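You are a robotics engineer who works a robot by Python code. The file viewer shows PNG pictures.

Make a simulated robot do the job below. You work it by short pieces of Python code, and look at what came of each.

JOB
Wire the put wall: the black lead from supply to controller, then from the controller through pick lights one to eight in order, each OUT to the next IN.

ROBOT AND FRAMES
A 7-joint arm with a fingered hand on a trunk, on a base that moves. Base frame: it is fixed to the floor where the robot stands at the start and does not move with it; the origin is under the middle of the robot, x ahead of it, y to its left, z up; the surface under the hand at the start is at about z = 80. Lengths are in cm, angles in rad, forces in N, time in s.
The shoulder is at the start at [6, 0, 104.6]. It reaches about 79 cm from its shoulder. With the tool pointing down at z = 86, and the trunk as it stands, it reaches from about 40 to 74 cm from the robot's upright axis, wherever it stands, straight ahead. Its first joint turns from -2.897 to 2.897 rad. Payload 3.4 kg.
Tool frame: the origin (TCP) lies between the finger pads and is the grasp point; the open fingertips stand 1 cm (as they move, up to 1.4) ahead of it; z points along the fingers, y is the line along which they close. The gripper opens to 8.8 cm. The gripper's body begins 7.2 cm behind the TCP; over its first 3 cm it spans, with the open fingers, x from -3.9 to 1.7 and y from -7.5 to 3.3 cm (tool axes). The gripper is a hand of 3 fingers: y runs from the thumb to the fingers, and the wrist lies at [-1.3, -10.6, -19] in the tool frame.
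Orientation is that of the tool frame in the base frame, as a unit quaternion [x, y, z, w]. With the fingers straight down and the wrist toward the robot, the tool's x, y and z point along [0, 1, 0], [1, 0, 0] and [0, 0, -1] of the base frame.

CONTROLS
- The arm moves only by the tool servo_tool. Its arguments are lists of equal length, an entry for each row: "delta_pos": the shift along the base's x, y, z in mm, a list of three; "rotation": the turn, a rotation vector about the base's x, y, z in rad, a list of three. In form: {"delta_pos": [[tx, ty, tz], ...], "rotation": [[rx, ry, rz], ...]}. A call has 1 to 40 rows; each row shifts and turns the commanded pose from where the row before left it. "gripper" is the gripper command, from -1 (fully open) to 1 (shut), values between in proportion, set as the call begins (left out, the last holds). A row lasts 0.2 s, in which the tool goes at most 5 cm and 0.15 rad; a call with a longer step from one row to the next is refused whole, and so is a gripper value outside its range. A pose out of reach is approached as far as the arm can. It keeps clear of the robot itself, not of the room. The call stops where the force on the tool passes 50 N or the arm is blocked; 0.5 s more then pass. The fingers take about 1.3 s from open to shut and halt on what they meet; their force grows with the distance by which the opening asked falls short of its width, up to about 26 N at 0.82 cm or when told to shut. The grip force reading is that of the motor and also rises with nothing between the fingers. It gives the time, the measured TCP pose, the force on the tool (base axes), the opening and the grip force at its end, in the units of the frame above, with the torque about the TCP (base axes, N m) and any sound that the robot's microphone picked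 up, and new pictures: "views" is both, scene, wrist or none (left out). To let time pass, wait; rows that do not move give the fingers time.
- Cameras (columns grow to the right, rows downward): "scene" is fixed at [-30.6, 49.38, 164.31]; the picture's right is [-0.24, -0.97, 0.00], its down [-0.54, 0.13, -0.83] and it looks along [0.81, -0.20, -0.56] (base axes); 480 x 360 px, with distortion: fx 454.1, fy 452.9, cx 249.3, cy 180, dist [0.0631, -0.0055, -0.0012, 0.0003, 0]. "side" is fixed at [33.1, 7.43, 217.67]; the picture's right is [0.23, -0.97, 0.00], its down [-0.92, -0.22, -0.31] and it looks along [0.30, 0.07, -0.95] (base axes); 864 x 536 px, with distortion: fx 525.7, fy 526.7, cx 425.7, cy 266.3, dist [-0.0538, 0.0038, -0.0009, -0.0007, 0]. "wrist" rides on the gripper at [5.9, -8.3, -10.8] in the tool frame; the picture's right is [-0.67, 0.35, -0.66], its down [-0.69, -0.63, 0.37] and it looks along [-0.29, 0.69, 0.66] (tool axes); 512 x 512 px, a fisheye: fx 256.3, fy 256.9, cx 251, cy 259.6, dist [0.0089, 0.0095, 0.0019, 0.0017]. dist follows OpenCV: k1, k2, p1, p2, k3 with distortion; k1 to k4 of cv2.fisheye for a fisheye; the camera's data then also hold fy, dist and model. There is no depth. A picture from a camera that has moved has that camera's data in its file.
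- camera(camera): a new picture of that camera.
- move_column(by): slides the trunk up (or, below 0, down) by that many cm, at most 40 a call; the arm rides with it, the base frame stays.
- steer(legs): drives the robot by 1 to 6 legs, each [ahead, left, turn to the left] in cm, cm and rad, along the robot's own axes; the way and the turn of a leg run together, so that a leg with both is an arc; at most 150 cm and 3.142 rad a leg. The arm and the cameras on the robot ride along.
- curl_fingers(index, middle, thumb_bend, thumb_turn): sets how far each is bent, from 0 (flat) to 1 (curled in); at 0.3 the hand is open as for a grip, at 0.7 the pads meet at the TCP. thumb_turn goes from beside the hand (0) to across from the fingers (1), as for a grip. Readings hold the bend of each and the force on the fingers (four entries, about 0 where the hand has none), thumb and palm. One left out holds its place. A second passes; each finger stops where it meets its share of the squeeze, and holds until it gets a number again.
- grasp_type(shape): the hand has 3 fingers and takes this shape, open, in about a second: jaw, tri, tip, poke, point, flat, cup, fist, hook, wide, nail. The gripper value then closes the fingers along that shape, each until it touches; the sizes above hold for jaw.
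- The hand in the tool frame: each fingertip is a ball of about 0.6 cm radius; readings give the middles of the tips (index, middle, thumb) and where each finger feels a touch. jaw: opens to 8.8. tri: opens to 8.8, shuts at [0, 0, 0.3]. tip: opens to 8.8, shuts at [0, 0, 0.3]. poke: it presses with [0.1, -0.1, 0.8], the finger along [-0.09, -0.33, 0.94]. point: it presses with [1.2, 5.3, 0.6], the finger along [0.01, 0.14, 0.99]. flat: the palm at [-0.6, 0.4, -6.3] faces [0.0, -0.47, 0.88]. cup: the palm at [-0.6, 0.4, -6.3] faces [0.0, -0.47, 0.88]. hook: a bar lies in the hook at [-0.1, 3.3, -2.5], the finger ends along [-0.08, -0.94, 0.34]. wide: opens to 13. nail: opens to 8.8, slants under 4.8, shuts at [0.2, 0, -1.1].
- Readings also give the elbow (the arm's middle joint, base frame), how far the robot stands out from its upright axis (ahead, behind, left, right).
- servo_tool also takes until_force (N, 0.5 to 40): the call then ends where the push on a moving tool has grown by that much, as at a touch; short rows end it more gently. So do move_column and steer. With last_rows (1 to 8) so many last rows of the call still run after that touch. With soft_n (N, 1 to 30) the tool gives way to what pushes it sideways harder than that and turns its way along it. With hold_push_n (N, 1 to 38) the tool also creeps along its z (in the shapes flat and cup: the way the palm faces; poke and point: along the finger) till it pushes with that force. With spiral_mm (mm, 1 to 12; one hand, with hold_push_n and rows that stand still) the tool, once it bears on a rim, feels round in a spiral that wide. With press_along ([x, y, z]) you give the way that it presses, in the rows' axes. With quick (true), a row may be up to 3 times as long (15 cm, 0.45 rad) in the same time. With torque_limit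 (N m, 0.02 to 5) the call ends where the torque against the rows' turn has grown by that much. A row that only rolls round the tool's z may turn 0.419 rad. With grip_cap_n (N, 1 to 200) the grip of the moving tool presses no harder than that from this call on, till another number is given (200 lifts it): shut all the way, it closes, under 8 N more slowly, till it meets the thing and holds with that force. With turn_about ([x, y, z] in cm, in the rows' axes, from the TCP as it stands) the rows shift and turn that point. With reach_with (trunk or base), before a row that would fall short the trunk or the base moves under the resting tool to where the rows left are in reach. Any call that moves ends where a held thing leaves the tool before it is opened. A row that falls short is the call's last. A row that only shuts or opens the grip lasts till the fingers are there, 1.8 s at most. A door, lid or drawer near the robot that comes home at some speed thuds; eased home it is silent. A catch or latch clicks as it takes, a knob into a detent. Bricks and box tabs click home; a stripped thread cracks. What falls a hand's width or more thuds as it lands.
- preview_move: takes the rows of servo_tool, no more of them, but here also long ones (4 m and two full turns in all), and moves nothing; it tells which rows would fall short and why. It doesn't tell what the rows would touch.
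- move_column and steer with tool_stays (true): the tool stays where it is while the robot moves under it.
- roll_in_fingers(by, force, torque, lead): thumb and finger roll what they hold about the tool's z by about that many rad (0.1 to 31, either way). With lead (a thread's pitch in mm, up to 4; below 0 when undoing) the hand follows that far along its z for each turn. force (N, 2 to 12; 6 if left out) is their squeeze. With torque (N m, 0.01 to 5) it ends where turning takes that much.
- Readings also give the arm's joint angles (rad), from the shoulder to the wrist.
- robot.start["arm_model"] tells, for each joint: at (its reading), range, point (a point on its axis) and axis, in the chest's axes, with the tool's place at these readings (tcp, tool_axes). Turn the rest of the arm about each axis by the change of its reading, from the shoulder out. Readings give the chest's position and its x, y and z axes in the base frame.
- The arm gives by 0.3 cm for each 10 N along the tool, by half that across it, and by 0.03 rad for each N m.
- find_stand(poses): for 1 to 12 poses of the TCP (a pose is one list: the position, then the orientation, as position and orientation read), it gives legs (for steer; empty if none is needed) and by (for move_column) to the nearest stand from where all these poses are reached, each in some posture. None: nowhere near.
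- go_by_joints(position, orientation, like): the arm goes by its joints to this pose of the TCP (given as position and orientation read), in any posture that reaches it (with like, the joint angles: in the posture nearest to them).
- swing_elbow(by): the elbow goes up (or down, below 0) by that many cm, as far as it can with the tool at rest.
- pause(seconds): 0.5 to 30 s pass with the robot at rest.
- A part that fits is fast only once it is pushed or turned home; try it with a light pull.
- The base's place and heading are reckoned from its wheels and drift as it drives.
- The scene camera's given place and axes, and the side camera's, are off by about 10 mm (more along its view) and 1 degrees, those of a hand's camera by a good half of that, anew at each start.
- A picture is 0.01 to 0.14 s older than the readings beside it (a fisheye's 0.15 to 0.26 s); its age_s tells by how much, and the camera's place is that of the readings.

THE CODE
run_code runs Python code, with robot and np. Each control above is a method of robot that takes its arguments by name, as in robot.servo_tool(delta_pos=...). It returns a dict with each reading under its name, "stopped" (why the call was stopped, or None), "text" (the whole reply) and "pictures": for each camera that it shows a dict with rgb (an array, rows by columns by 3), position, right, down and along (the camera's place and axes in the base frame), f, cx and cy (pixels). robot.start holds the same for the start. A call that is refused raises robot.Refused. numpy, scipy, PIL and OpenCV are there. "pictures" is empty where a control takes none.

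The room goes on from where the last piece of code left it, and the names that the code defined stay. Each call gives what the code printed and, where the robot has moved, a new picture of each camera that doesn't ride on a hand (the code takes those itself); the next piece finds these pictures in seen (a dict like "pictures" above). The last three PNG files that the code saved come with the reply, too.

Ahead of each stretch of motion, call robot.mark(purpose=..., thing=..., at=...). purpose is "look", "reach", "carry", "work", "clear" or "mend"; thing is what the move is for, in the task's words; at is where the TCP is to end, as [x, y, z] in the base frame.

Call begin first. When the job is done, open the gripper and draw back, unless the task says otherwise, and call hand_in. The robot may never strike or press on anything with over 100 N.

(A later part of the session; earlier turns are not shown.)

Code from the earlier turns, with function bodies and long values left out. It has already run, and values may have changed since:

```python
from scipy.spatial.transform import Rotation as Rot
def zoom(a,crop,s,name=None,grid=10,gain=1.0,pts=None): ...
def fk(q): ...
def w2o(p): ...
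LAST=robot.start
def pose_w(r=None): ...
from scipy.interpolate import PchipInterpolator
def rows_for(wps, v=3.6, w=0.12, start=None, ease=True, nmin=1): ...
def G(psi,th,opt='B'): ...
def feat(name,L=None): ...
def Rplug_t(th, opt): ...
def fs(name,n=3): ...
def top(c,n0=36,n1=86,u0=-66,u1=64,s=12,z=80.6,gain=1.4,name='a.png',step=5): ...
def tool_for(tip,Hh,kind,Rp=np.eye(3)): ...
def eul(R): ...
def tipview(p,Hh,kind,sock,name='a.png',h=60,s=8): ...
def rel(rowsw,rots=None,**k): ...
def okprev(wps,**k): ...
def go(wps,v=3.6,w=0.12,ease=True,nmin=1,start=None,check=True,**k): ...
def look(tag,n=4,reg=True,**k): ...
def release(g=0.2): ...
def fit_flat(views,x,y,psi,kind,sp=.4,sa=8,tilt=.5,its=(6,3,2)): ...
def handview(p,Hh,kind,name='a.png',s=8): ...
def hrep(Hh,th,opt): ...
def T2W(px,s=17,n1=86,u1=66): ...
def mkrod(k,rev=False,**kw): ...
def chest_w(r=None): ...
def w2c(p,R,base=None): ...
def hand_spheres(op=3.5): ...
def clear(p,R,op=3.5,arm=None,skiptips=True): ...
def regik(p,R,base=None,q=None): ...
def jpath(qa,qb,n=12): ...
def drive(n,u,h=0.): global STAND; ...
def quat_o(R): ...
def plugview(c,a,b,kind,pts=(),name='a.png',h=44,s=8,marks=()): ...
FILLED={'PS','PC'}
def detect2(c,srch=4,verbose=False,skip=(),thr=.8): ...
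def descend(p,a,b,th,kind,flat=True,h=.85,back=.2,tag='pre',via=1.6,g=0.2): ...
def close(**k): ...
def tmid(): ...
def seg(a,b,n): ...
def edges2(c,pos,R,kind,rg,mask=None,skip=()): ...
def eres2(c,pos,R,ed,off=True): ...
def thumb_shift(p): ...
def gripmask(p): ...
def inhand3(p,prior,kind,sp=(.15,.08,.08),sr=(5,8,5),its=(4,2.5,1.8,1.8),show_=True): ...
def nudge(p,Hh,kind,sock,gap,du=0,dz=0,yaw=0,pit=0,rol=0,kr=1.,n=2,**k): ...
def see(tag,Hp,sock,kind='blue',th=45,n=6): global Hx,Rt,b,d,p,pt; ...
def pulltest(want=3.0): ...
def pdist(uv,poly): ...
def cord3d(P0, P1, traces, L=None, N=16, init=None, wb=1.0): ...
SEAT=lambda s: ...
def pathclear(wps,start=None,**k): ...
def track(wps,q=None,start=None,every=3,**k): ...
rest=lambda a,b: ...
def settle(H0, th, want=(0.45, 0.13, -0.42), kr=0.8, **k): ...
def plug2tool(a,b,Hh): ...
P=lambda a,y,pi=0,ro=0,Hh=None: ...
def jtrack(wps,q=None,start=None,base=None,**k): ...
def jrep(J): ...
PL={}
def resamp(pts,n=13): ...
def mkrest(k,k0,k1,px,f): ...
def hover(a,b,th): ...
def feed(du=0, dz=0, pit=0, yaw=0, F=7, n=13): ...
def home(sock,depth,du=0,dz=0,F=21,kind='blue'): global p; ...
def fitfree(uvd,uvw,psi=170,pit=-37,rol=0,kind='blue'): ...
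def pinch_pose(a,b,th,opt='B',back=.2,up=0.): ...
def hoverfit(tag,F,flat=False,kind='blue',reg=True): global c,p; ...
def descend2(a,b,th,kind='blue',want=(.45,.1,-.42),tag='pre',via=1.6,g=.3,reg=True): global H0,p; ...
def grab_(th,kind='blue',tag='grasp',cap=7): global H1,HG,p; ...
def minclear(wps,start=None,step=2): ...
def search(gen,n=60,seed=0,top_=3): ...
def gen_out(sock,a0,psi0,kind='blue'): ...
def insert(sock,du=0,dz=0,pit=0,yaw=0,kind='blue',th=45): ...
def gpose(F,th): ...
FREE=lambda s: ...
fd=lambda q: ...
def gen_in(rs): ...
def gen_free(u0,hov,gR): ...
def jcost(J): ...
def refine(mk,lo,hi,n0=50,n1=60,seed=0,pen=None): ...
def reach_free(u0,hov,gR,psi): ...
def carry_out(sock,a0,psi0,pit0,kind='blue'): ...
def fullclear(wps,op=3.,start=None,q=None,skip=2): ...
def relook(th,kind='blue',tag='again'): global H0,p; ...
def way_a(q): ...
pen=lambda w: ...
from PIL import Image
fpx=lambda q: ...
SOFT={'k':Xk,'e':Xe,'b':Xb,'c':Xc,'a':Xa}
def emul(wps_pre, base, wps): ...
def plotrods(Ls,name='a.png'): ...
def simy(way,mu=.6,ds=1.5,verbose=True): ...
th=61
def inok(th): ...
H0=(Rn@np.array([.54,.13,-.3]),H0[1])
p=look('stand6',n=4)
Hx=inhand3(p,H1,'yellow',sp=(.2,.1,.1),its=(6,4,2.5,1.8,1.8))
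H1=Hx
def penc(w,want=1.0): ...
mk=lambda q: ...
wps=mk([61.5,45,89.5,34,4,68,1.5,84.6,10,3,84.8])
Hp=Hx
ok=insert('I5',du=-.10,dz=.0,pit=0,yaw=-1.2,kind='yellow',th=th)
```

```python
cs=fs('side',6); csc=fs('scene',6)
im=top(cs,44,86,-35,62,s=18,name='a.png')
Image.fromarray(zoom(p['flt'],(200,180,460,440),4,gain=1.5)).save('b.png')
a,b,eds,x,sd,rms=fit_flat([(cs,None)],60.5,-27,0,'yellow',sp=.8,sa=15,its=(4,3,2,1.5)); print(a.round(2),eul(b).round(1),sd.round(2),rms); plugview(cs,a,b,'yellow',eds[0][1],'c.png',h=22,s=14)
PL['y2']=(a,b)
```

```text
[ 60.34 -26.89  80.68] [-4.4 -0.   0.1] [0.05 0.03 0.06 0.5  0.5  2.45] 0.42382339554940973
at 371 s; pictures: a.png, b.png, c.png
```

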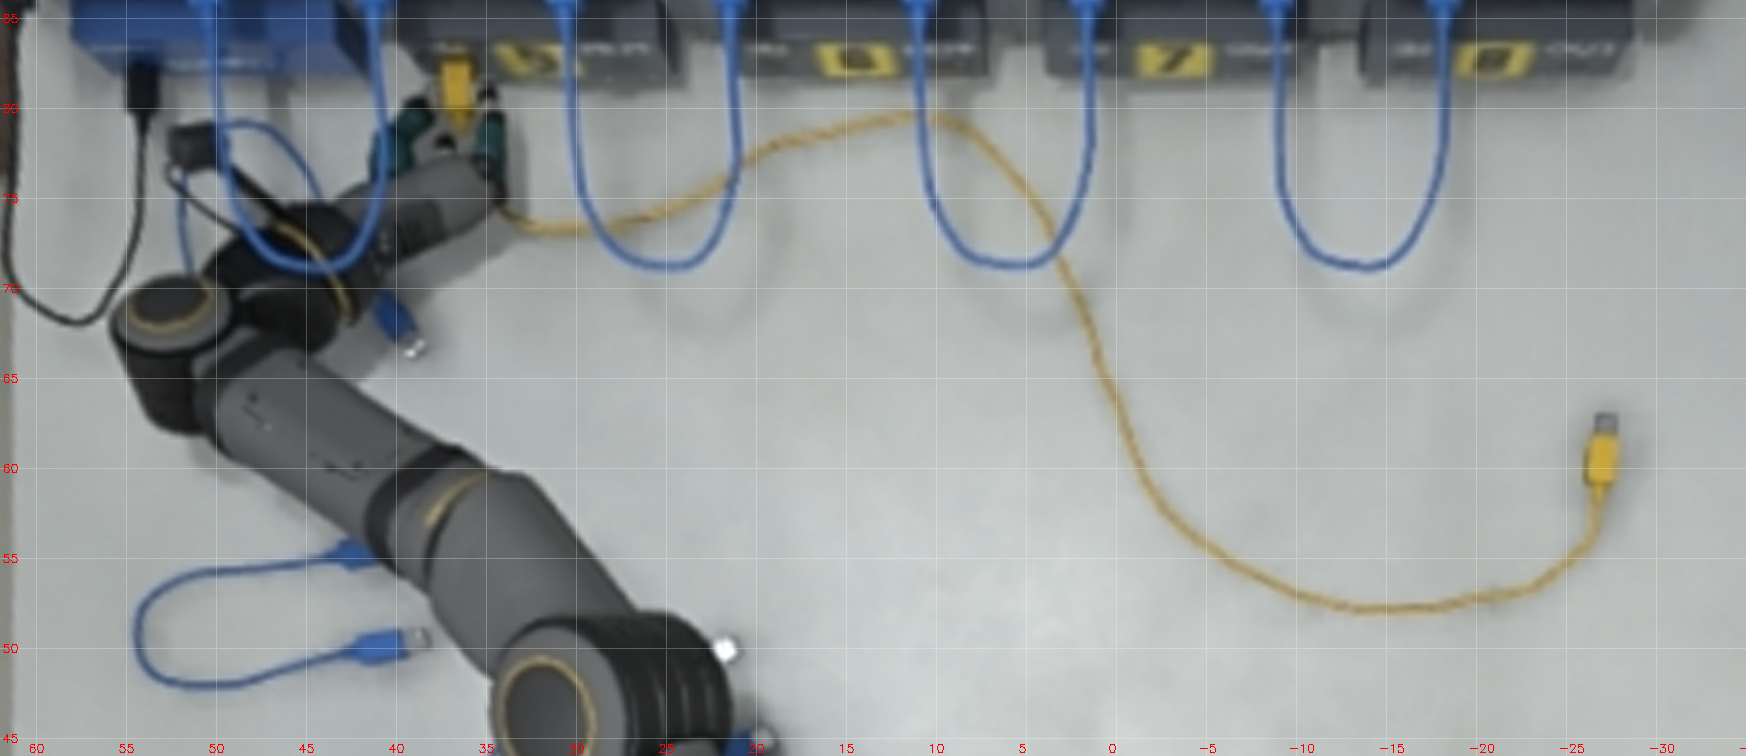

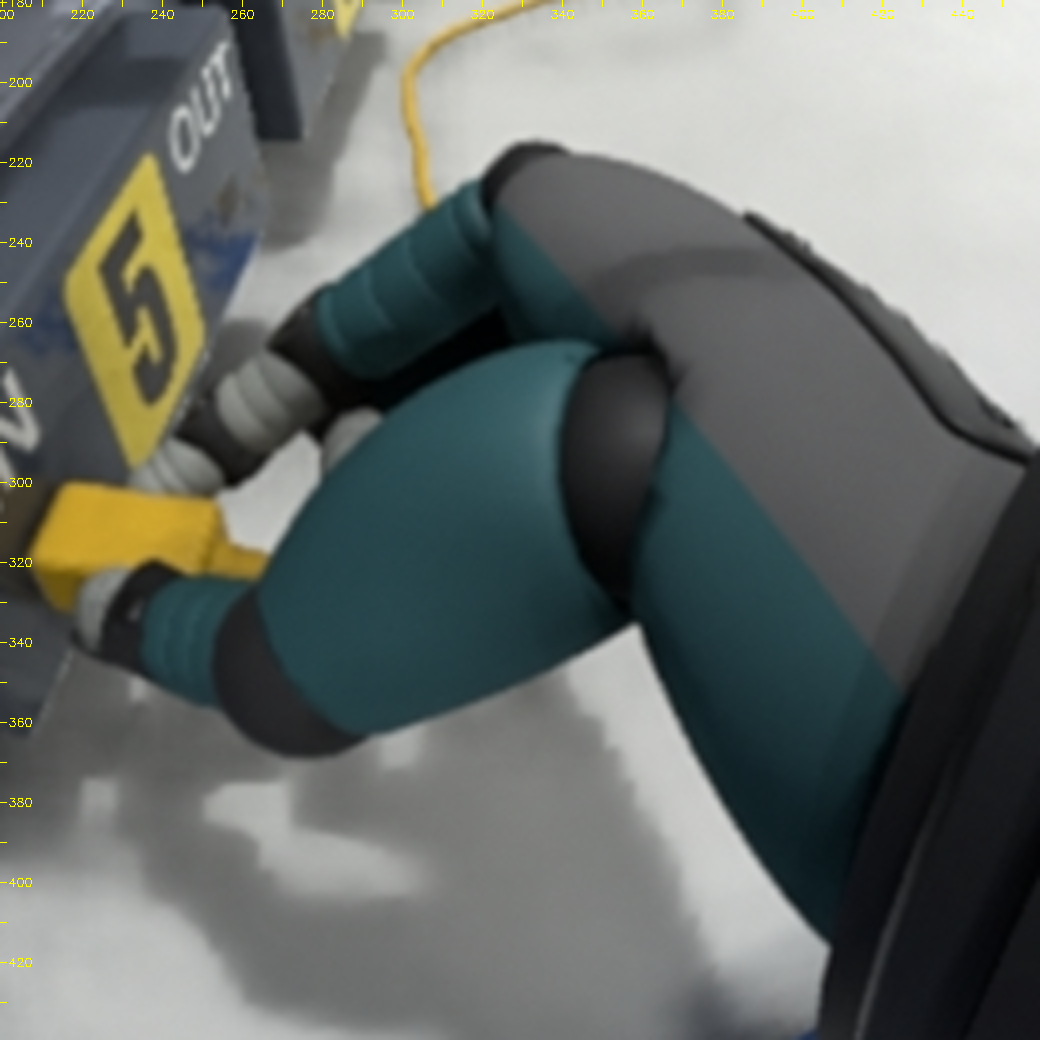

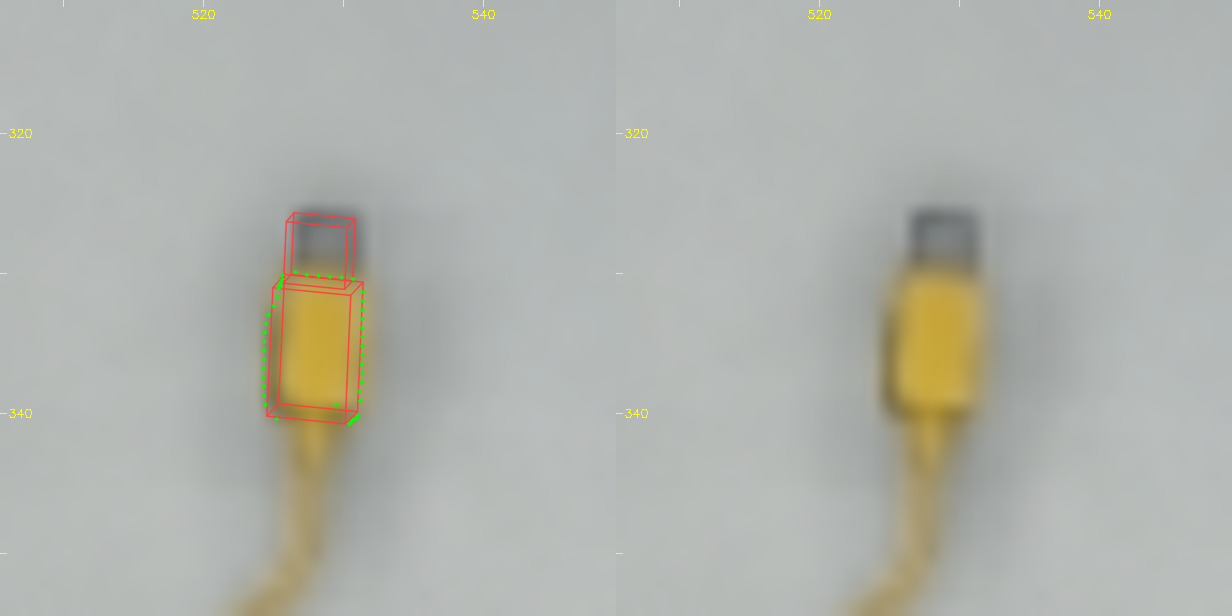

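```python
def dens(X,n=4):
    X=np.array(X,float); t=np.arange(len(X)); return PchipInterpolator(t,X)(np.linspace(0,len(X)-1,n*(len(X)-1)+1))
SOFT['y']=dens([(78.1,35.3,85.3),(75,34.8,84.9),(72.5,32.5,83.8),(72.3,29.5,82.4),(73.7,25,80.8),(77.5,19.5,80.3),(79.6,11.5,80.3),(77,6,80.3),(70,2,80.3),(63,-.5,80.3),(57,-3,80.3),(53,-10,80.3),(52.2,-15,80.3),(53.3,-23,80.3)])
p0,R0=pose_w(); th2=45
gp,gR=gpose(PL['y2'],th2); hov=gp+gR@[1.2,-1.8,-3.8]+[0,0,.8]
def pitchup(R,deg): return Rot.from_rotvec(-np.radians(deg)*np.array([0,1,0.])).as_matrix()@R
def penc(w,want=1.0,op=3.5):
    dp,dr,PP,RR=rows_for(w); m={}
    for x,R in list(zip(PP,RR.as_matrix()))[3:]:
        for kk,vv in clear(x,R,op).items(): m[kk]=min(m.get(kk,9),vv[0])
    return sum(2*max(0,want-v) for k,v in m.items())
mk=lambda q:[(p0+[-2.6,.1,q[0]],pitchup(R0,q[1])),(p0+[-8.5,q[2],q[3]],pitchup(R0,q[4])),([q[5],q[6],q[7]],G(q[8],q[9])),([q[10],-10,q[11]],G(q[12],q[13])),(hov,gR)]
out=refine(mk,[.6,5,-2,1,6,60,14,87,-8,55,57,87,-15,45],[1.6,10,.5,2.5,16,66,28,91,15,72,61,92,10,58],n0=30,n1=50,pen=penc)
wps=out[0][1]; print(fullclear(wps,3.5),okprev(wps+[(gp,None)]))
```

```text
5.92 [  1.   8.  -0.   2.  12.  66.  25.  89.   9.  55.  61.  87. -10.  47.]
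n 22 len 3.63 vmax 0.22 lim 0.19 err 0.01 q [ 1.56  0.92  0.84  1.89  0.56 -0.58 -0.02] elbow z min 1.0
    {'hard': 3.1, 'e': -0.2, 'y': 1.2}
6.02 [ 1.  7. -1.  2. 13. 66. 24. 90.  5. 59. 60. 87. -9. 48.]
n 22 len 3.66 vmax 0.23 lim 0.18 err 0.01 q [ 1.53  0.9   0.81  1.89  0.55 -0.56  0.02] elbow z min 1.0
    {'hard': 3.4, 'e': -0.3, 'y': 1.4}
24 rows: every row is in reach
fingertips at the last pose, as now bent (base frame): [[64.3, -14.5, 80.9], [60.0, -13.9, 84.0], [63.8, -12.4, 80.8]]
{'hard': ((3.1, 11, '5'), 2), 'e': ((-0.2, 22), 2), 'y': ((1.2, 6), 2)} True
at 371 s; pictures: scene, side
```

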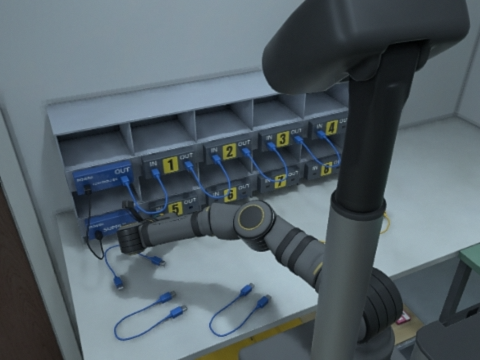

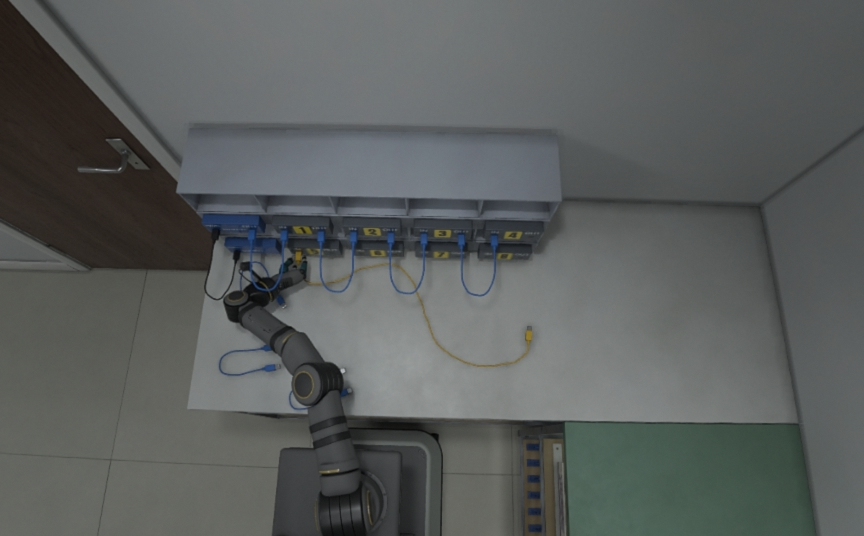

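```python
q=out[0][2].copy(); print(q)
best=None
for q0,q1,q3,q4 in [(.6,8,1.2,12),(.5,6,1.0,11),(.7,9,1.3,13),(.4,5,.8,10)]:
    q[[0,1,2,3,4]]=q0,q1,0,q3,q4; w=mk(q); m=fullclear(w,3.5,skip=1); J=jtrack(w); print(q0,q1,q3,q4,m,round(J['lim'],2),round(J['vmax'],2))
    sc=min(m['e'][0][0]+.2,m['y'][0][0])
    if best is None or sc>best[0]: best=(sc,w)
wps=best[1]
robot.mark(purpose='clear',thing='yellow plug in light five IN',at=[float(v) for v in w2o(wps[1][0])])
release(0.2)
robot.mark(purpose='reach',thing='far plug of the yellow lead',at=[float(v) for v in w2o(gp)])
th=45
go(wps,gripper=0.1)
a,b=hoverfit('y2 hover',PL['y2'],flat=True,kind='yellow')
```

```text
[ 0.933  7.545 -0.374  1.996 12.076 65.758 25.363 89.089  8.633 55.    60.985 87.    -9.968 46.805]
Traceback (most recent call last):
  File "code188", line 4, in <module>
    q[[0,1,2,3,4]]=q0,q1,0,q3,q4; w=mk(q); m=fullclear(w,3.5,skip=1); J=jtrack(w); print(q0,q1,q3,q4,m,round(J['lim'],2),round(J['vmax'],2))
                                             ~~~~~~~~~^^^^^^^^^^^^^^
  File "code140", line 9, in fullclear
    q,e,pts=ik(*w2c(x,R,None),q,12)
            ~~^^^^^^^^^^^^^^^^^^^^^
  File "code6", line 16, in ik
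    pp,RR,pts,axs=fk(q)
                  ~~^^^
  File "code6", line 11, in fk
    Ri=rodr(a,q[i]-q0[i]); R=Ri@R; t=Ri@(t-p)+p
                   ~~^^^
TypeError: 'float' object is not subscriptable
at 371 s; pictures: none, as the robot has not moved
```

```python
q0=np.array(robot.start['arm_model']['at'])
pc,Rc2=w2c(*pose_w()); print(np.round(fk(np.array(LAST['joint angles']))[0]-pc,2))
import types
used={n for f in list(globals().values()) if isinstance(f,types.FunctionType) for n in f.__code__.co_names if n in globals() and not callable(globals()[n]) and not isinstance(globals()[n],types.ModuleType)}
print(sorted(used))
best=None
for par_ in [(.6,8,1.2,12),(.5,6,1.0,11),(.7,9,1.3,13),(.4,5,.8,10)]:
    q[[0,1,3,4]]=par_; q[2]=0; w=mk(q); m=fullclear(w,3.5,skip=1); J=jtrack(w); print(par_,m,round(J['lim'],2),round(J['vmax'],2))
    sc=min(m['e'][0][0]+.2,m['y'][0][0])
    if best is None or sc>best[0]: best=(sc,w)
wps=best[1]
```

```text
[ 0.07  0.03 -0.05]
['A1', 'AP', 'AX', 'BH', 'BIAS', 'BL', 'CAM', 'CD', 'CS', 'DIM', 'ED', 'EDG', 'EDGES', 'EOFF', 'ES', 'EW', 'EXT', 'EY', 'EZ', 'FEATS', 'FILLED', 'H0', 'H1', 'HG', 'Hx', 'KREST', 'LAST', 'LAY', 'LK', 'LOG', 'Lc', 'NF', 'NOSE', 'PAT', 'PATS', 'PICS', 'PL', 'PTC', 'QR', 'R0', 'REST', 'RTC', 'RW', 'Rh', 'Rprev', 'Rt', 'SG', 'SOFT', 'ST', 'STAND', 'T0R', 'T0p', 'TPL', 'TS', 'TW', 'Xf', 'ZT', 'ZTV', 'b', 'c', 'c0', 'c_', 'cd', 'cp', 'cs', 'd', 'gR', 'held', 'hov', 'oD', 'oS', 'oW', 'p', 'p0', 'path', 'pk', 'pt', 'q0', 'r_', 'rng', 'robot', 'x']
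(0.6, 8, 1.2, 12) {'hard': ((1.2, 11, '5'), 1), 'e': ((-0.1, 22), 1), 'y': ((0.5, 6), 1)} 0.19 0.21
(0.5, 6, 1.0, 11) {'hard': ((1.5, 11, '5'), 1), 'e': ((-0.2, 22), 1), 'y': ((0.6, 6), 1)} 0.2 0.22
(0.7, 9, 1.3, 13) {'hard': ((1.1, 11, '5'), 1), 'e': ((-0.1, 22), 1), 'y': ((0.6, 6), 1)} 0.19 0.22
(0.4, 5, 0.8, 10) {'hard': ((1.8, 11, '5'), 1), 'e': ((-0.2, 22), 1), 'y': ((0.6, 6), 1)} 0.2 0.22
at 371 s; pictures: none, as the robot has not moved
```

```python
q[[0,1,3,4]]=(.7,9,1.3,13); q[2]=0; wps=mk(q)
robot.mark(purpose='clear',thing='yellow plug in light five IN',at=[float(v) for v in w2o(wps[1][0])])
release(0.2)
robot.mark(purpose='reach',thing='far plug of the yellow lead',at=[float(v) for v in w2o(gp)])
th=45
go(wps,gripper=0.1)
a,b=hoverfit('y2 hover',PL['y2'],flat=True,kind='yellow')
```

```text
t 373.6 stop None W [79.09 35.07 85.67] F [ 0.3  0.8 -1.1] open 3.52 0.0 q [-0.18  1.47  1.02  0.92  0.94 -1.55  0.06] chest 104.25
    {'mean force': [0.48, 0.34, 0.22], "joints allow a turn about the tool's z of": [3.316, -6.283]}
t 379.4 stop None W [ 58.02 -24.91  85.31] F [-0.6  0.6  0.2] open 3.87 0.1 q [ 1.49  0.87  0.75  1.9   0.53 -0.55  0.08] chest 104.41
    {"joints allow a turn about the tool's z of": [5.411, -6.283]}
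   err [-0.17  0.11 -0.13] [0.2  0.2  0.04]
stand 6 [0.201 0.076 0.908] change [-0.    -0.026  0.021] sd [0.001 0.076 0.086] cost 41.6
   y2 hover [ 0.019  0.013  0.032 -0.    -0.001  0.001] {'O8': 0.0}
[ 60.5  -27.11  80.67] [-6.3 -0.   0. ] [ 0.18 -0.21 -0.01  0.02  0.04 -1.94] [0.03 0.03 0.05 0.49 0.49 0.92] 0.26 43
at 379 s; pictures: scene, side, a.png
```

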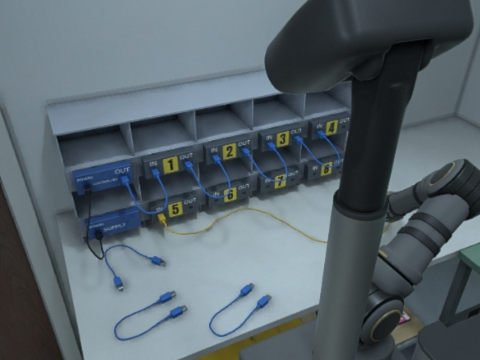

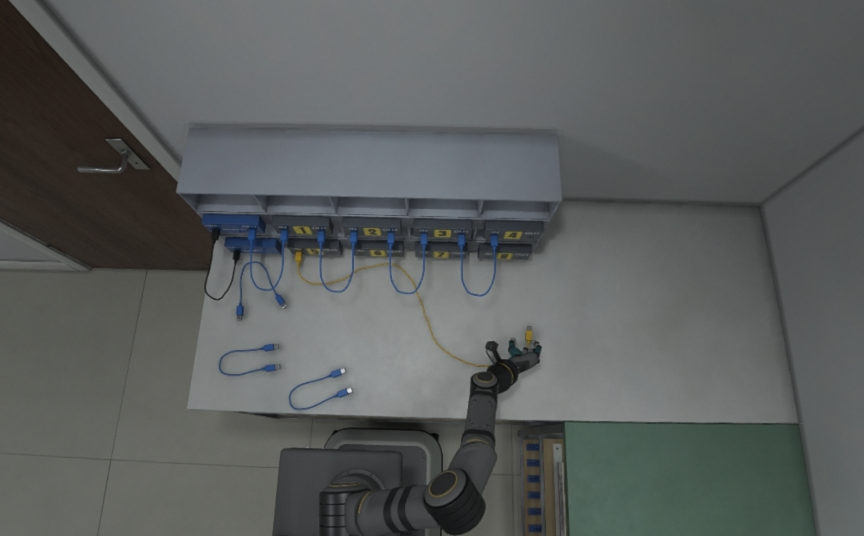

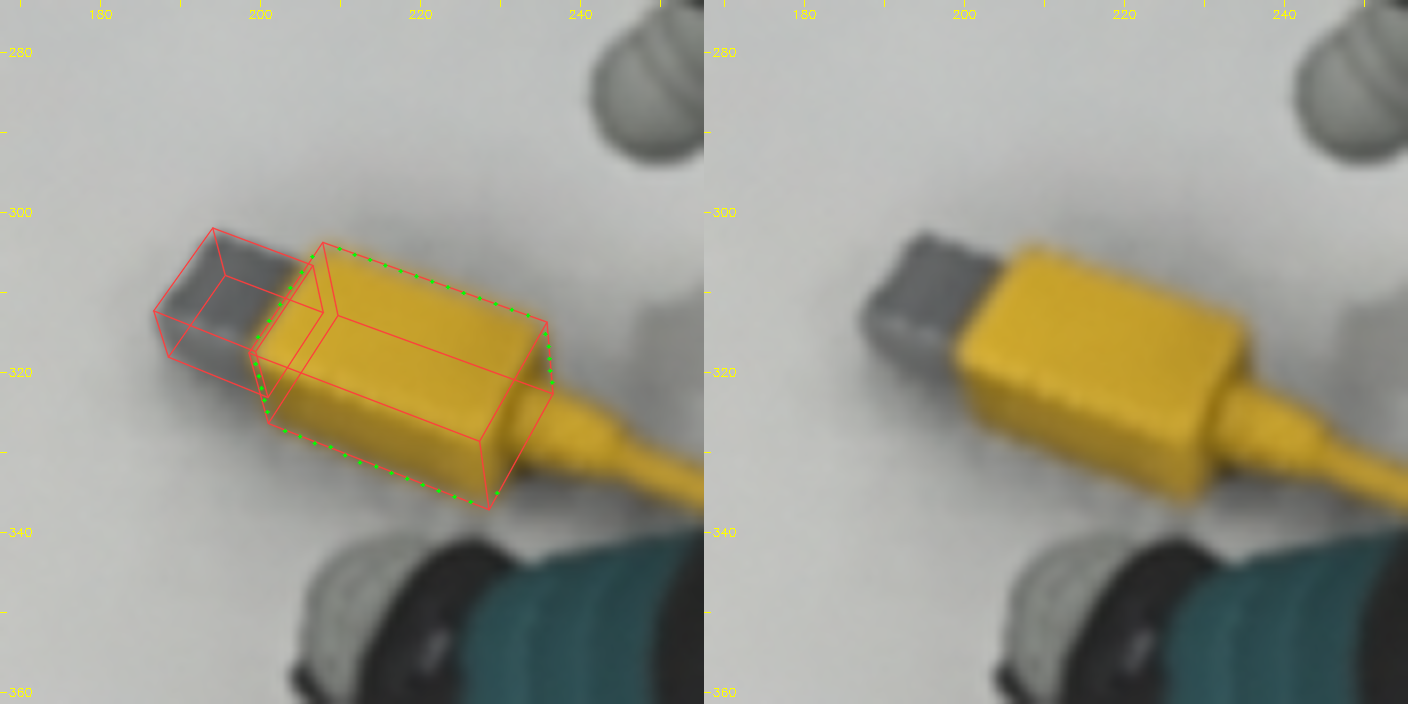

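```python
SOFT.pop('y')
descend2(a,b,th,'yellow',want=(.45,.1,-.45),g=.3,reg=False,tag='y2 pre')
print(inok(th))
if inok(th): grab_(th,'yellow',cap=7)
```

```text
clear {'hard': (1.1, 0, 't')}
t 380.8 stop None W [ 60.01 -27.32  81.19] F [ 0.1 -0.4  0.1] open 3.15 0.1 q [ 1.38  1.04  0.68  1.71  0.52 -0.57  0.06] chest 104.41
    {"joints allow a turn about the tool's z of": [2.094, -2.618]}
   err [-0.03 -0.16  0.07] [ 0.26  0.1  -0.11]
in hand: change [-0.05 -0.01 -0.39] [-1.  -0.7  0.7] sd [0.03 0.04 0.06] [0.9 0.9 0.7] {'ft': 14, 'nt': 9, 'nb': 1, 'Ft': 9, 'Fn': 5, 'Rf': 4, 'Rt': 5, 'Nf': 6, 'Nn': 6, 'NF': 6} rms 0.2 thumb (array([-5.25, 10.  ]), 0.824347734451294)
  plug in hand: centre [ 0.57  0.16 -0.83] ypr [ 0.7  0.9 -1.2]
[[0.06, 2.07, 0.35], [-0.79, -0.33, -3.95], [0.0, -2.15, 0.21]] [0.0, 0.0, 0.1, 0.1, 0.0, 0.1]
False
at 381 s; pictures: scene, side, a.png
```

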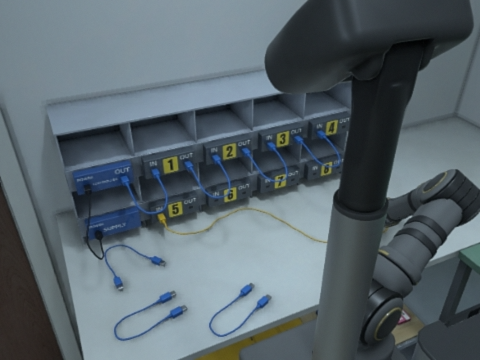

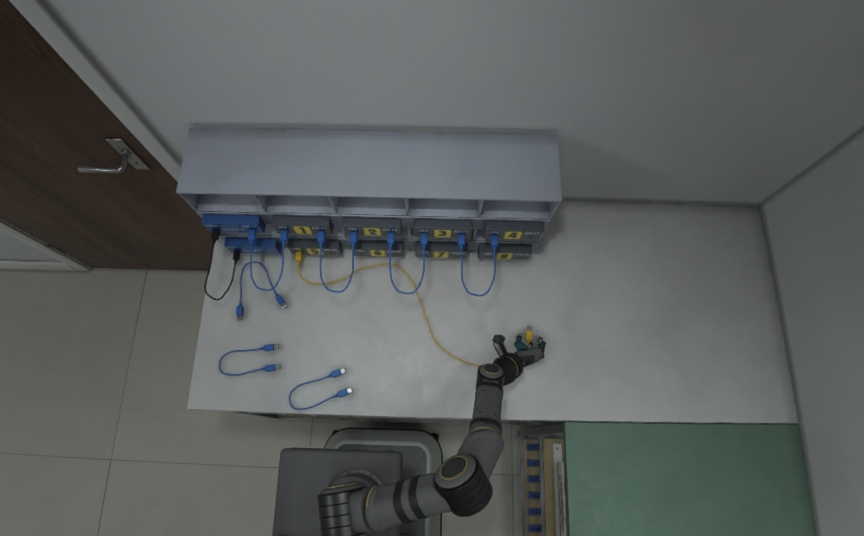

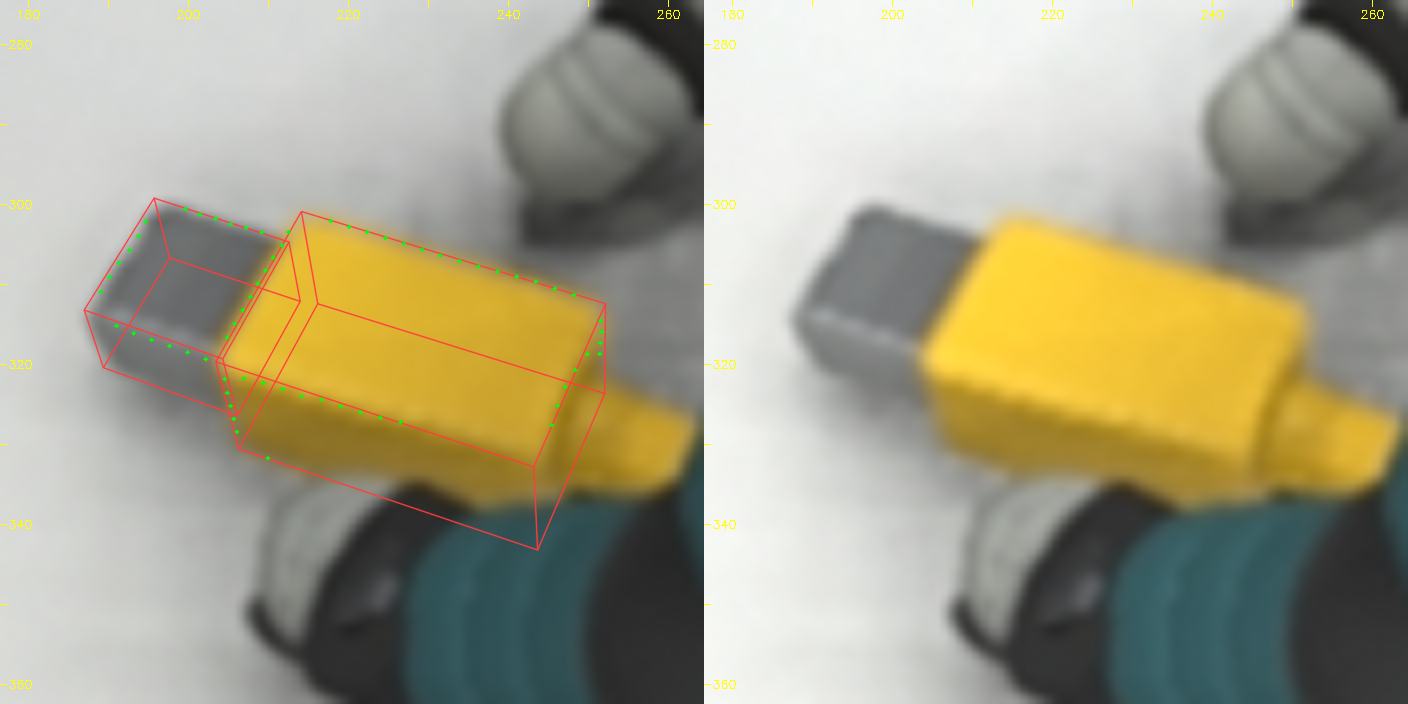

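```python
H0=settle(H0,th,(.47,.12,-.49),0.)
relook(th,'yellow')
print(inok(th))
if inok(th): grab_(th,'yellow',cap=7)
```

```text
settle [ 0.1   0.04 -0.34] [-0. -0.  0.]
t 381.5 stop None W [ 60.25 -27.24  80.9 ] F [-0.3 -0.6  1.6] open 3.16 0.1 q [ 1.37  1.05  0.68  1.7   0.52 -0.58  0.06] chest 104.42
    {'touch': [[-0.38, 2.13, 0.98], None, [-0.39, -2.41, 0.95]], "joints allow a turn about the tool's z of": [2.094, -2.618]}
in hand: change [-0.19 -0.06  0.07] [ 0.2 -1.4  1.6] sd [0.02 0.04 0.05] [0.8 0.9 0.6] {'ft': 8, 'nt': 14, 'nb': 2, 'Ft': 9, 'Fn': 5, 'Rf': 1, 'Rt': 7, 'Nf': 6, 'Nn': 6, 'NF': 6} rms 0.25 thumb (array([-5.25, 10.  ]), 0.8190312385559082)
  plug in hand: centre [ 0.28  0.06 -0.43] ypr [ 2.4  2.3 -1. ]
[1.8, 0.1, 0.1, 0.0, 0.5, 0.1] [[-0.38, 2.13, 0.98], None, [-0.39, -2.41, 0.95]]
False
at 382 s; pictures: scene, side, a.png
```

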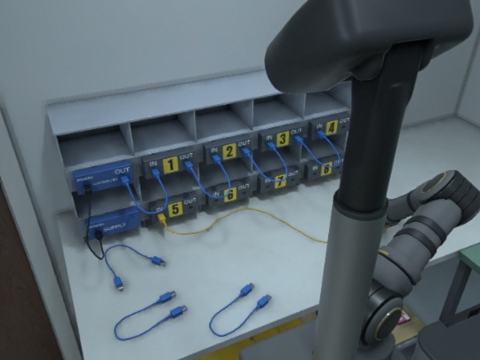

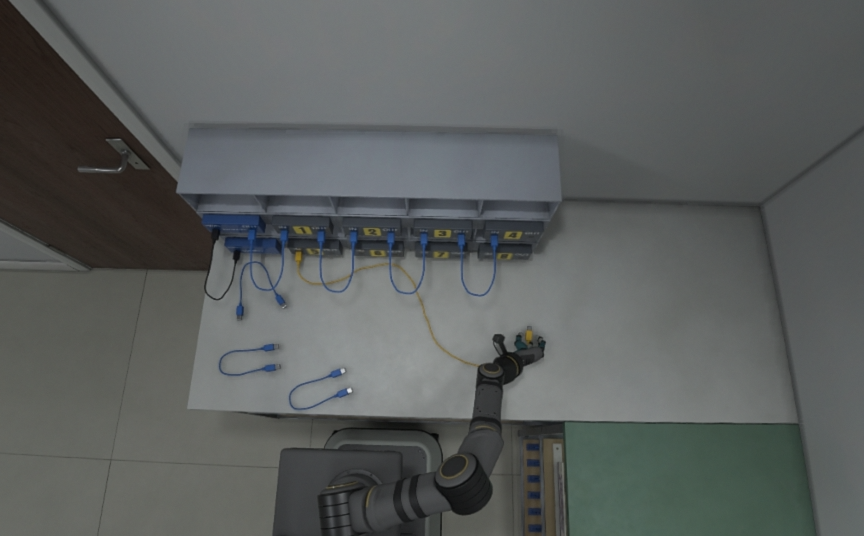

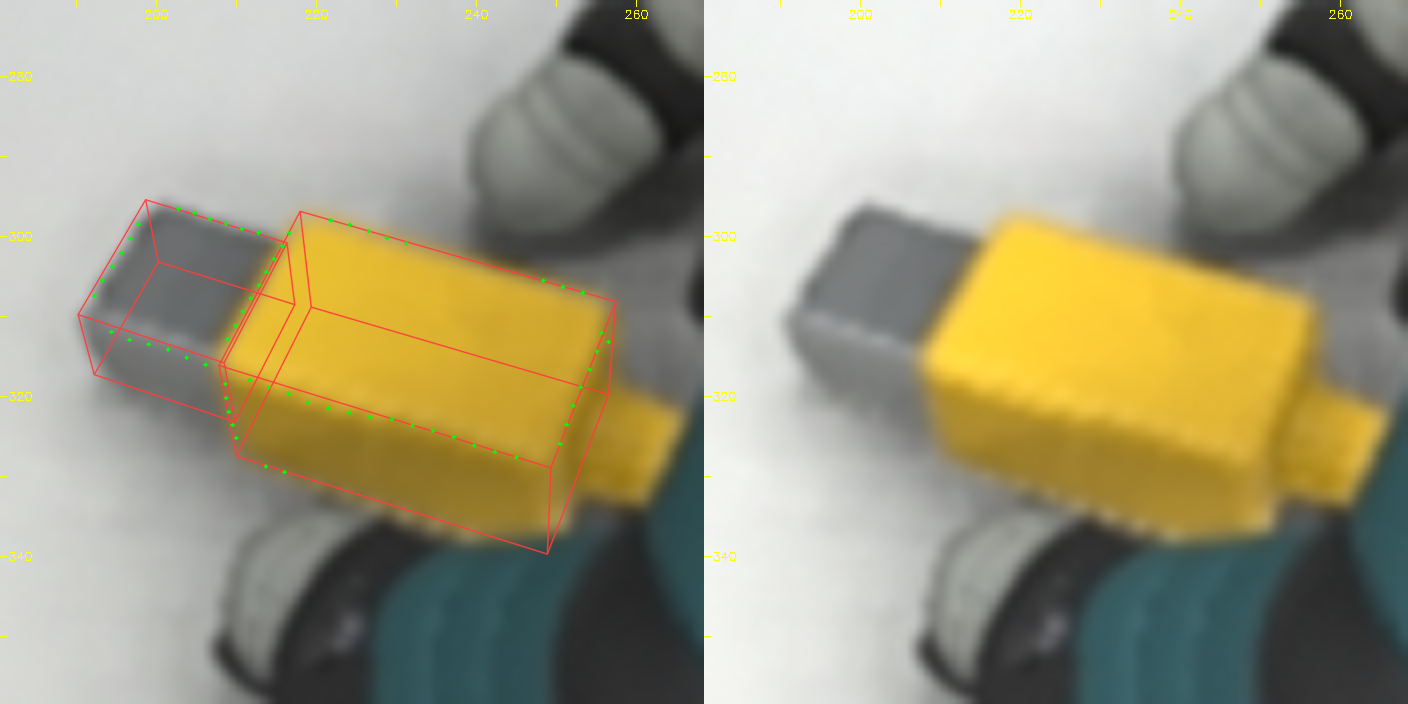

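```python
rel([[-.06,0,.08],[-.05,0,.07]])
print(LAST['finger forces'])
Rn=Rplug_t(th,'B'); H0=(Rn@np.array([.38,.1,-.47]),H0[1])
if max(LAST['finger forces'])<.6: grab_(th,'yellow',cap=7)
```

```text
t 382.2 stop None W [ 60.16 -27.28  80.96] F [ 0.4 -0.8  1.5] open 2.88 0.1 q [ 1.38  1.05  0.68  1.71  0.51 -0.58  0.07] chest 104.41
    {'touch': [None, None, [-0.4, -2.35, 1.02]], "joints allow a turn about the tool's z of": [2.094, -2.618]}
[0.4, 0.0, 0.1, 0.1, 1.5, 0.0]
at 382 s; pictures: scene, side
```

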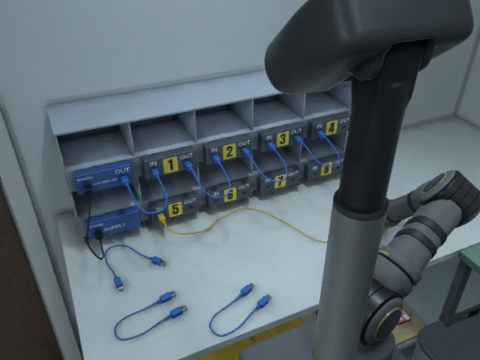

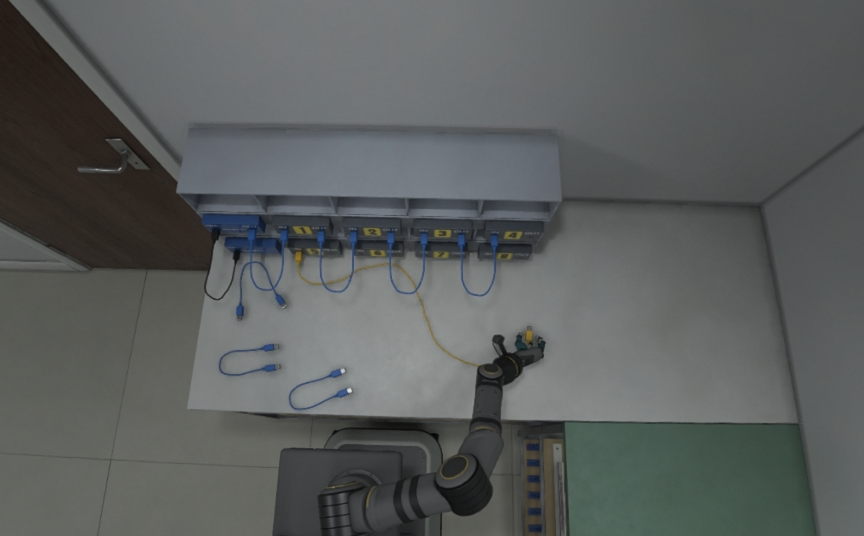

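```python
relook(th,'yellow')
r=rel([[-.03,0,.11],[0,0,0],[0,0,0]],gripper=1.0,grip_cap_n=7)
if LAST['opening']>1.5: close(grip_cap_n=7)
print(LAST['fingertips'],LAST['finger forces'])
p=look('y2 grasp',n=6,reg=False)
H0=(Rn@np.array([.40,.1,-.48]),H0[1])
HG=(H0[0]*[1,0,1]+[0,-.11,0],H0[1]); H1=inhand3(p,HG,'yellow',its=(6,4,2.5,1.8,1.8)); hrep(H1,th,'B'); _=handview(p,H1,'yellow','b.png')
```

```text
in hand: change [-0.04 -0.07  0.17] [ 0.3  0.3 -0.1] sd [0.02 0.03 0.05] [0.7 0.8 0.6] {'ft': 7, 'nt': 14, 'nb': 3, 'Ft': 9, 'Fn': 5, 'Rf': 4, 'Rt': 5, 'Nf': 6, 'Nn': 6, 'NF': 6} rms 0.25 thumb (array([-7., 10.]), 0.9320626258850098)
  plug in hand: centre [ 0.34  0.03 -0.3 ] ypr [ 2.2  2.  -0.7]
[0.4, 0.0, 0.1, 0.1, 1.5, 0.0] [None, None, [-0.4, -2.35, 1.02]]
t 383.4 stop None W [ 59.97 -27.08  81.09] F [ 0.4 -0.2 -0.3] open 1.2 6.6 q [ 1.38  1.04  0.68  1.71  0.5  -0.58  0.07] chest 104.41
    {'mean force': [-0.2, -0.05, 0.47], 'touch': [[0.04, 0.78, 0.27], None, [-0.02, -0.83, 0.34]], "joints allow a turn about the tool's z of": [2.094, -2.618]}
[[-0.01, 1.24, 0.38], [-0.79, -0.32, -4.07], [-0.01, -1.22, 0.35]] [4.1, 0.1, 0.0, 0.1, 4.1, 0.0]
in hand: change [ 0.1  -0.12  0.17] [-1.2  1.2 -0.3] sd [0.02 0.03 0.04] [1.  0.9 0.8] {'ft': 6, 'nt': 6, 'nb': 1, 'Ft': 9, 'Fn': 5, 'Rf': 4, 'Rt': 3, 'Nf': 6, 'Nn': 6, 'NF': 6} rms 0.17 thumb (array([-1.5 , -0.25]), 0.9794628024101257)
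  plug in hand: centre [ 0.5 -0.  -0.3] ypr [ 1.9  0.8 -2. ]
at 383 s; pictures: scene, side, a.png, b.png
```

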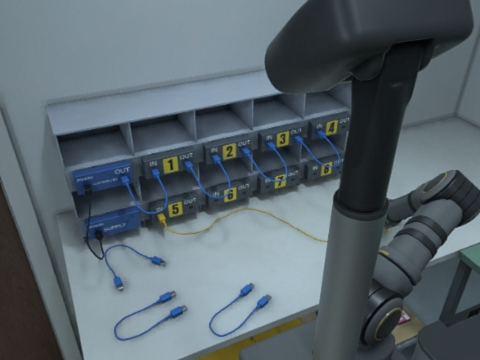

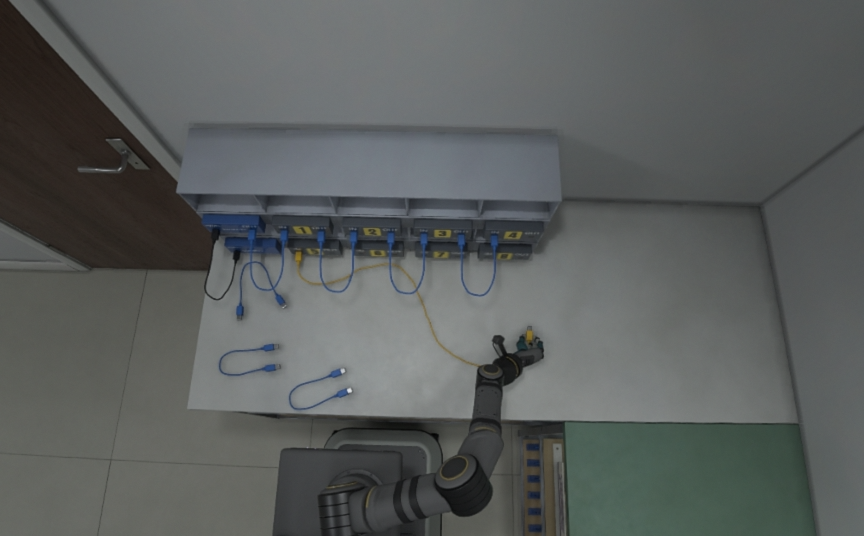

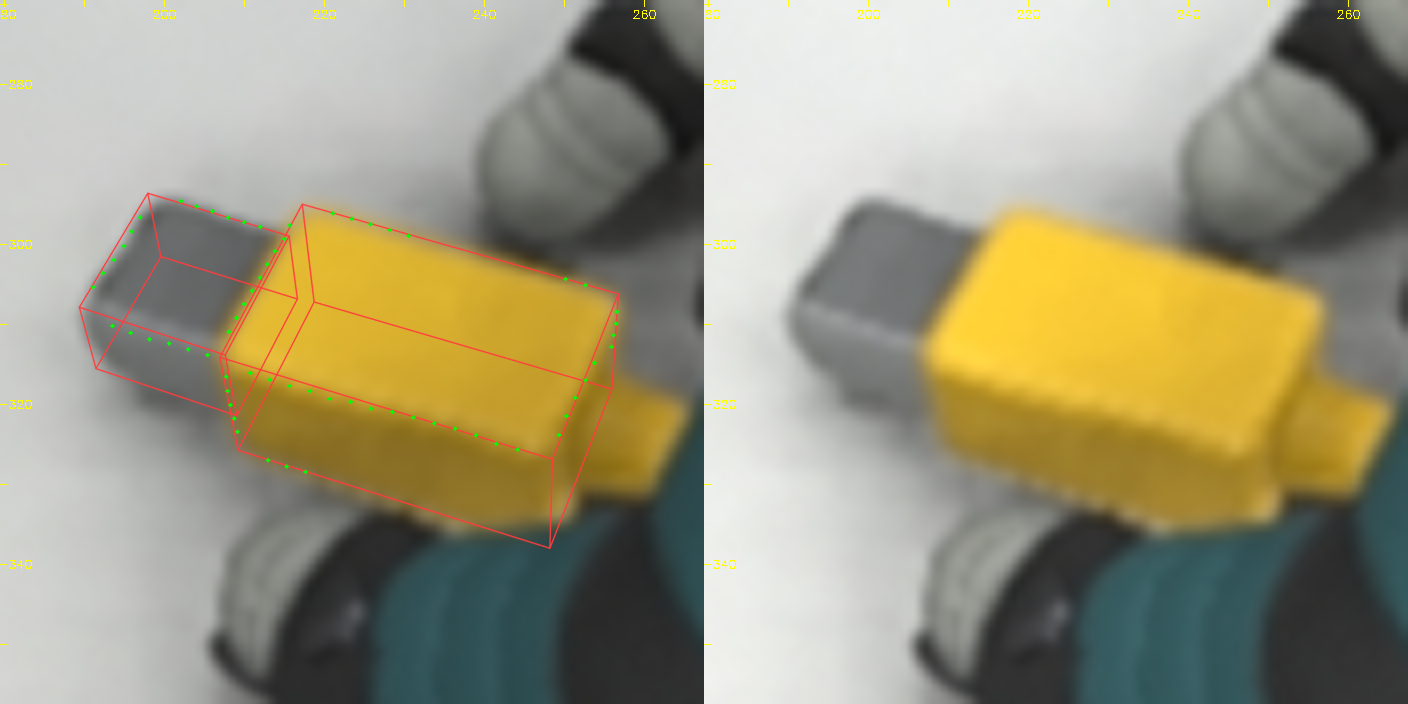

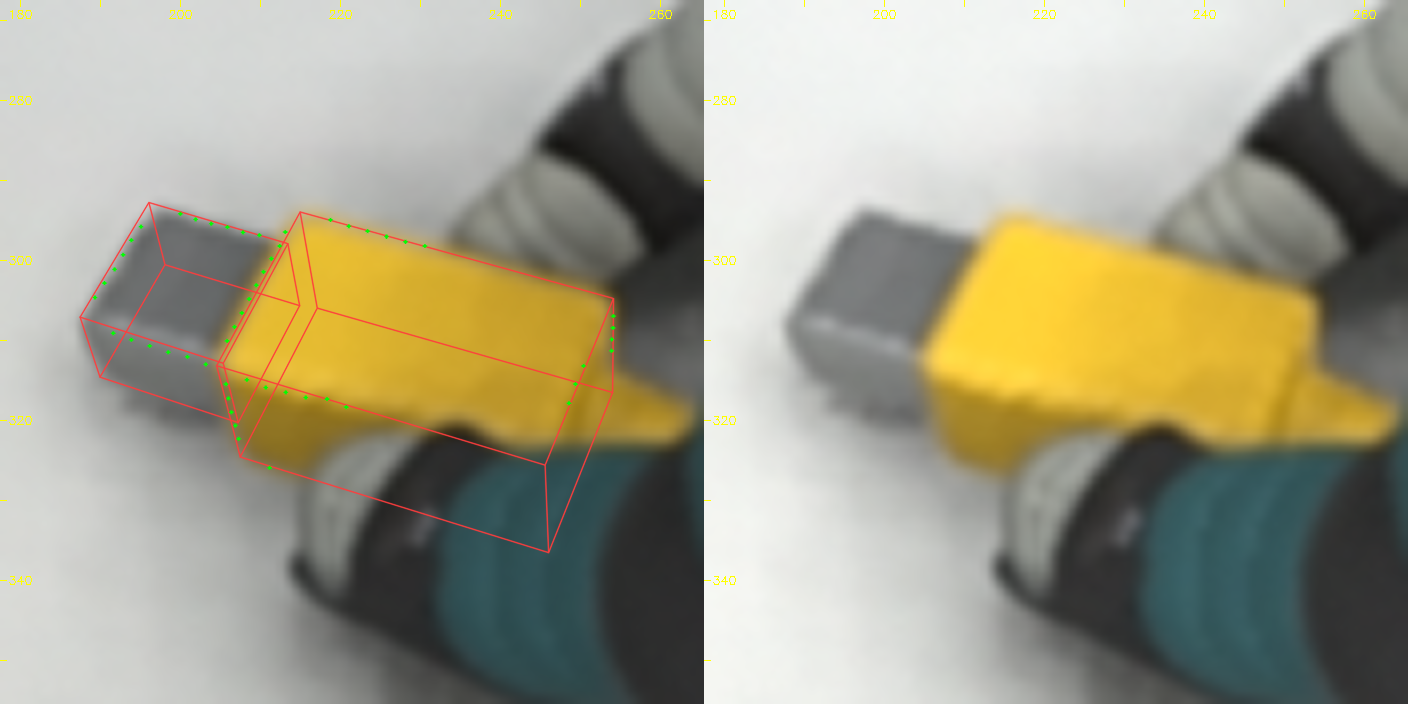

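```python
HG=(Rn@np.array([.5,.03,-.32]),H1[1])
pt,Rt=pose_w(); a0=pt+Rt@H1[0]; e0=eul(Rt@H1[1]); S=feat('O4')
mk=lambda q:[P(a0+[.5,0,3.5],e0[0],q[0]),P([q[1],S[1]+q[2],q[3]],q[4],q[5]),P([q[6],S[1]+q[2]*.3,q[7]],q[4]*.4,q[5]*.4),tool_for(S-[1.2,0,0],H1,'yellow')]
out=refine(mk,[0,62,-2.5,91,-10,0,70,99],[4,67,-.5,97,0,8,73,101],n0=20,n1=25,pen=lambda w:penc(w,2.,1.5))
wps=out[0][1]; m=fullclear(wps,1.5); print(m)
assert min(v[0][0] for v in m.values())>1
robot.mark(purpose='carry',thing='yellow plug to light four OUT',at=[float(v) for v in w2o(wps[-1][0])])
go(wps,v=2.4,grip_cap_n=13)
see('O4 front',H1,'O4','yellow',th,n=4)
```

```text
3.01 [ 1. 62. -2. 93. -8.  1. 73. 99.]
n 11 len 2.39 vmax 0.2 lim 0.81 err 0.01 q [ 0.95  0.97  0.75  0.99  1.8  -0.63 -1.16] elbow z min 12.0
    {'hard': 4.2}
3.05 [  2.  62.  -1.  94. -10.   3.  73.  99.]
n 11 len 2.38 vmax 0.21 lim 0.79 err 0.01 q [ 0.96  0.98  0.78  0.99  1.77 -0.65 -1.15] elbow z min 12.0
    {'hard': 4.2}
{'hard': ((3.2, 11, '4'), 11)}
t 387.8 stop None W [ 76.54 -24.72 100.46] F [-0.3 -0.  -0.9] open 1.05 12.9 q [ 0.97  0.99  0.78  0.99  1.77 -0.65 -1.15] chest 104.41
    {'touch': [[-0.01, 0.79, 0.32], None, [0.01, -0.72, 0.16]], "joints allow a turn about the tool's z of": [0.349, -0.524]}
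   err [-0.   -0.05 -0.12] [ 0.01  0.03 -0.08]
stand 6 [ 0.2   -0.033  0.999] change [-0.002 -0.109  0.091] sd [0.001 0.056 0.072] cost 48.4
   O4 front [ 0.128 -0.011  0.02   0.002 -0.    -0.001] {'L4': 0.2, 'i4': 0.2, 'o4': 0.4, 'O4': 0.3, 'L8': 0.0, 'i8': 0.4, 'o8': 0.4, 'O8': 0.9}
in hand: change [-0.04 -0.01  0.07] [-0.2 -0.4  0.3] sd [0.02 0.03 0.04] [1.  0.9 0.8] {'ft': 6, 'nt': 5, 'nb': 2, 'Ft': 9, 'Fn': 5, 'Rf': 4, 'Rt': 3, 'Nf': 6, 'Nn': 6, 'NF': 6} rms 0.21 thumb (array([ 0.25, -1.75]), 0.9805563688278198)
  plug in hand: centre [ 0.46  0.02 -0.25] ypr [ 2.1  1.2 -2.2]
tip - socket [-1.18  0.05 -0.08] plug ypr [ 0.2  0.5 -0.2] | tool seen - read [-0.07  0.06 -0.04]
[[-0.03, 1.09, 0.31], [-0.82, -0.14, -4.86], [-0.04, -1.27, 0.2]] [12.7, 0.1, 0.0, 0.0, 12.7, 0.0]
at 388 s; pictures: scene, side, a.png
```

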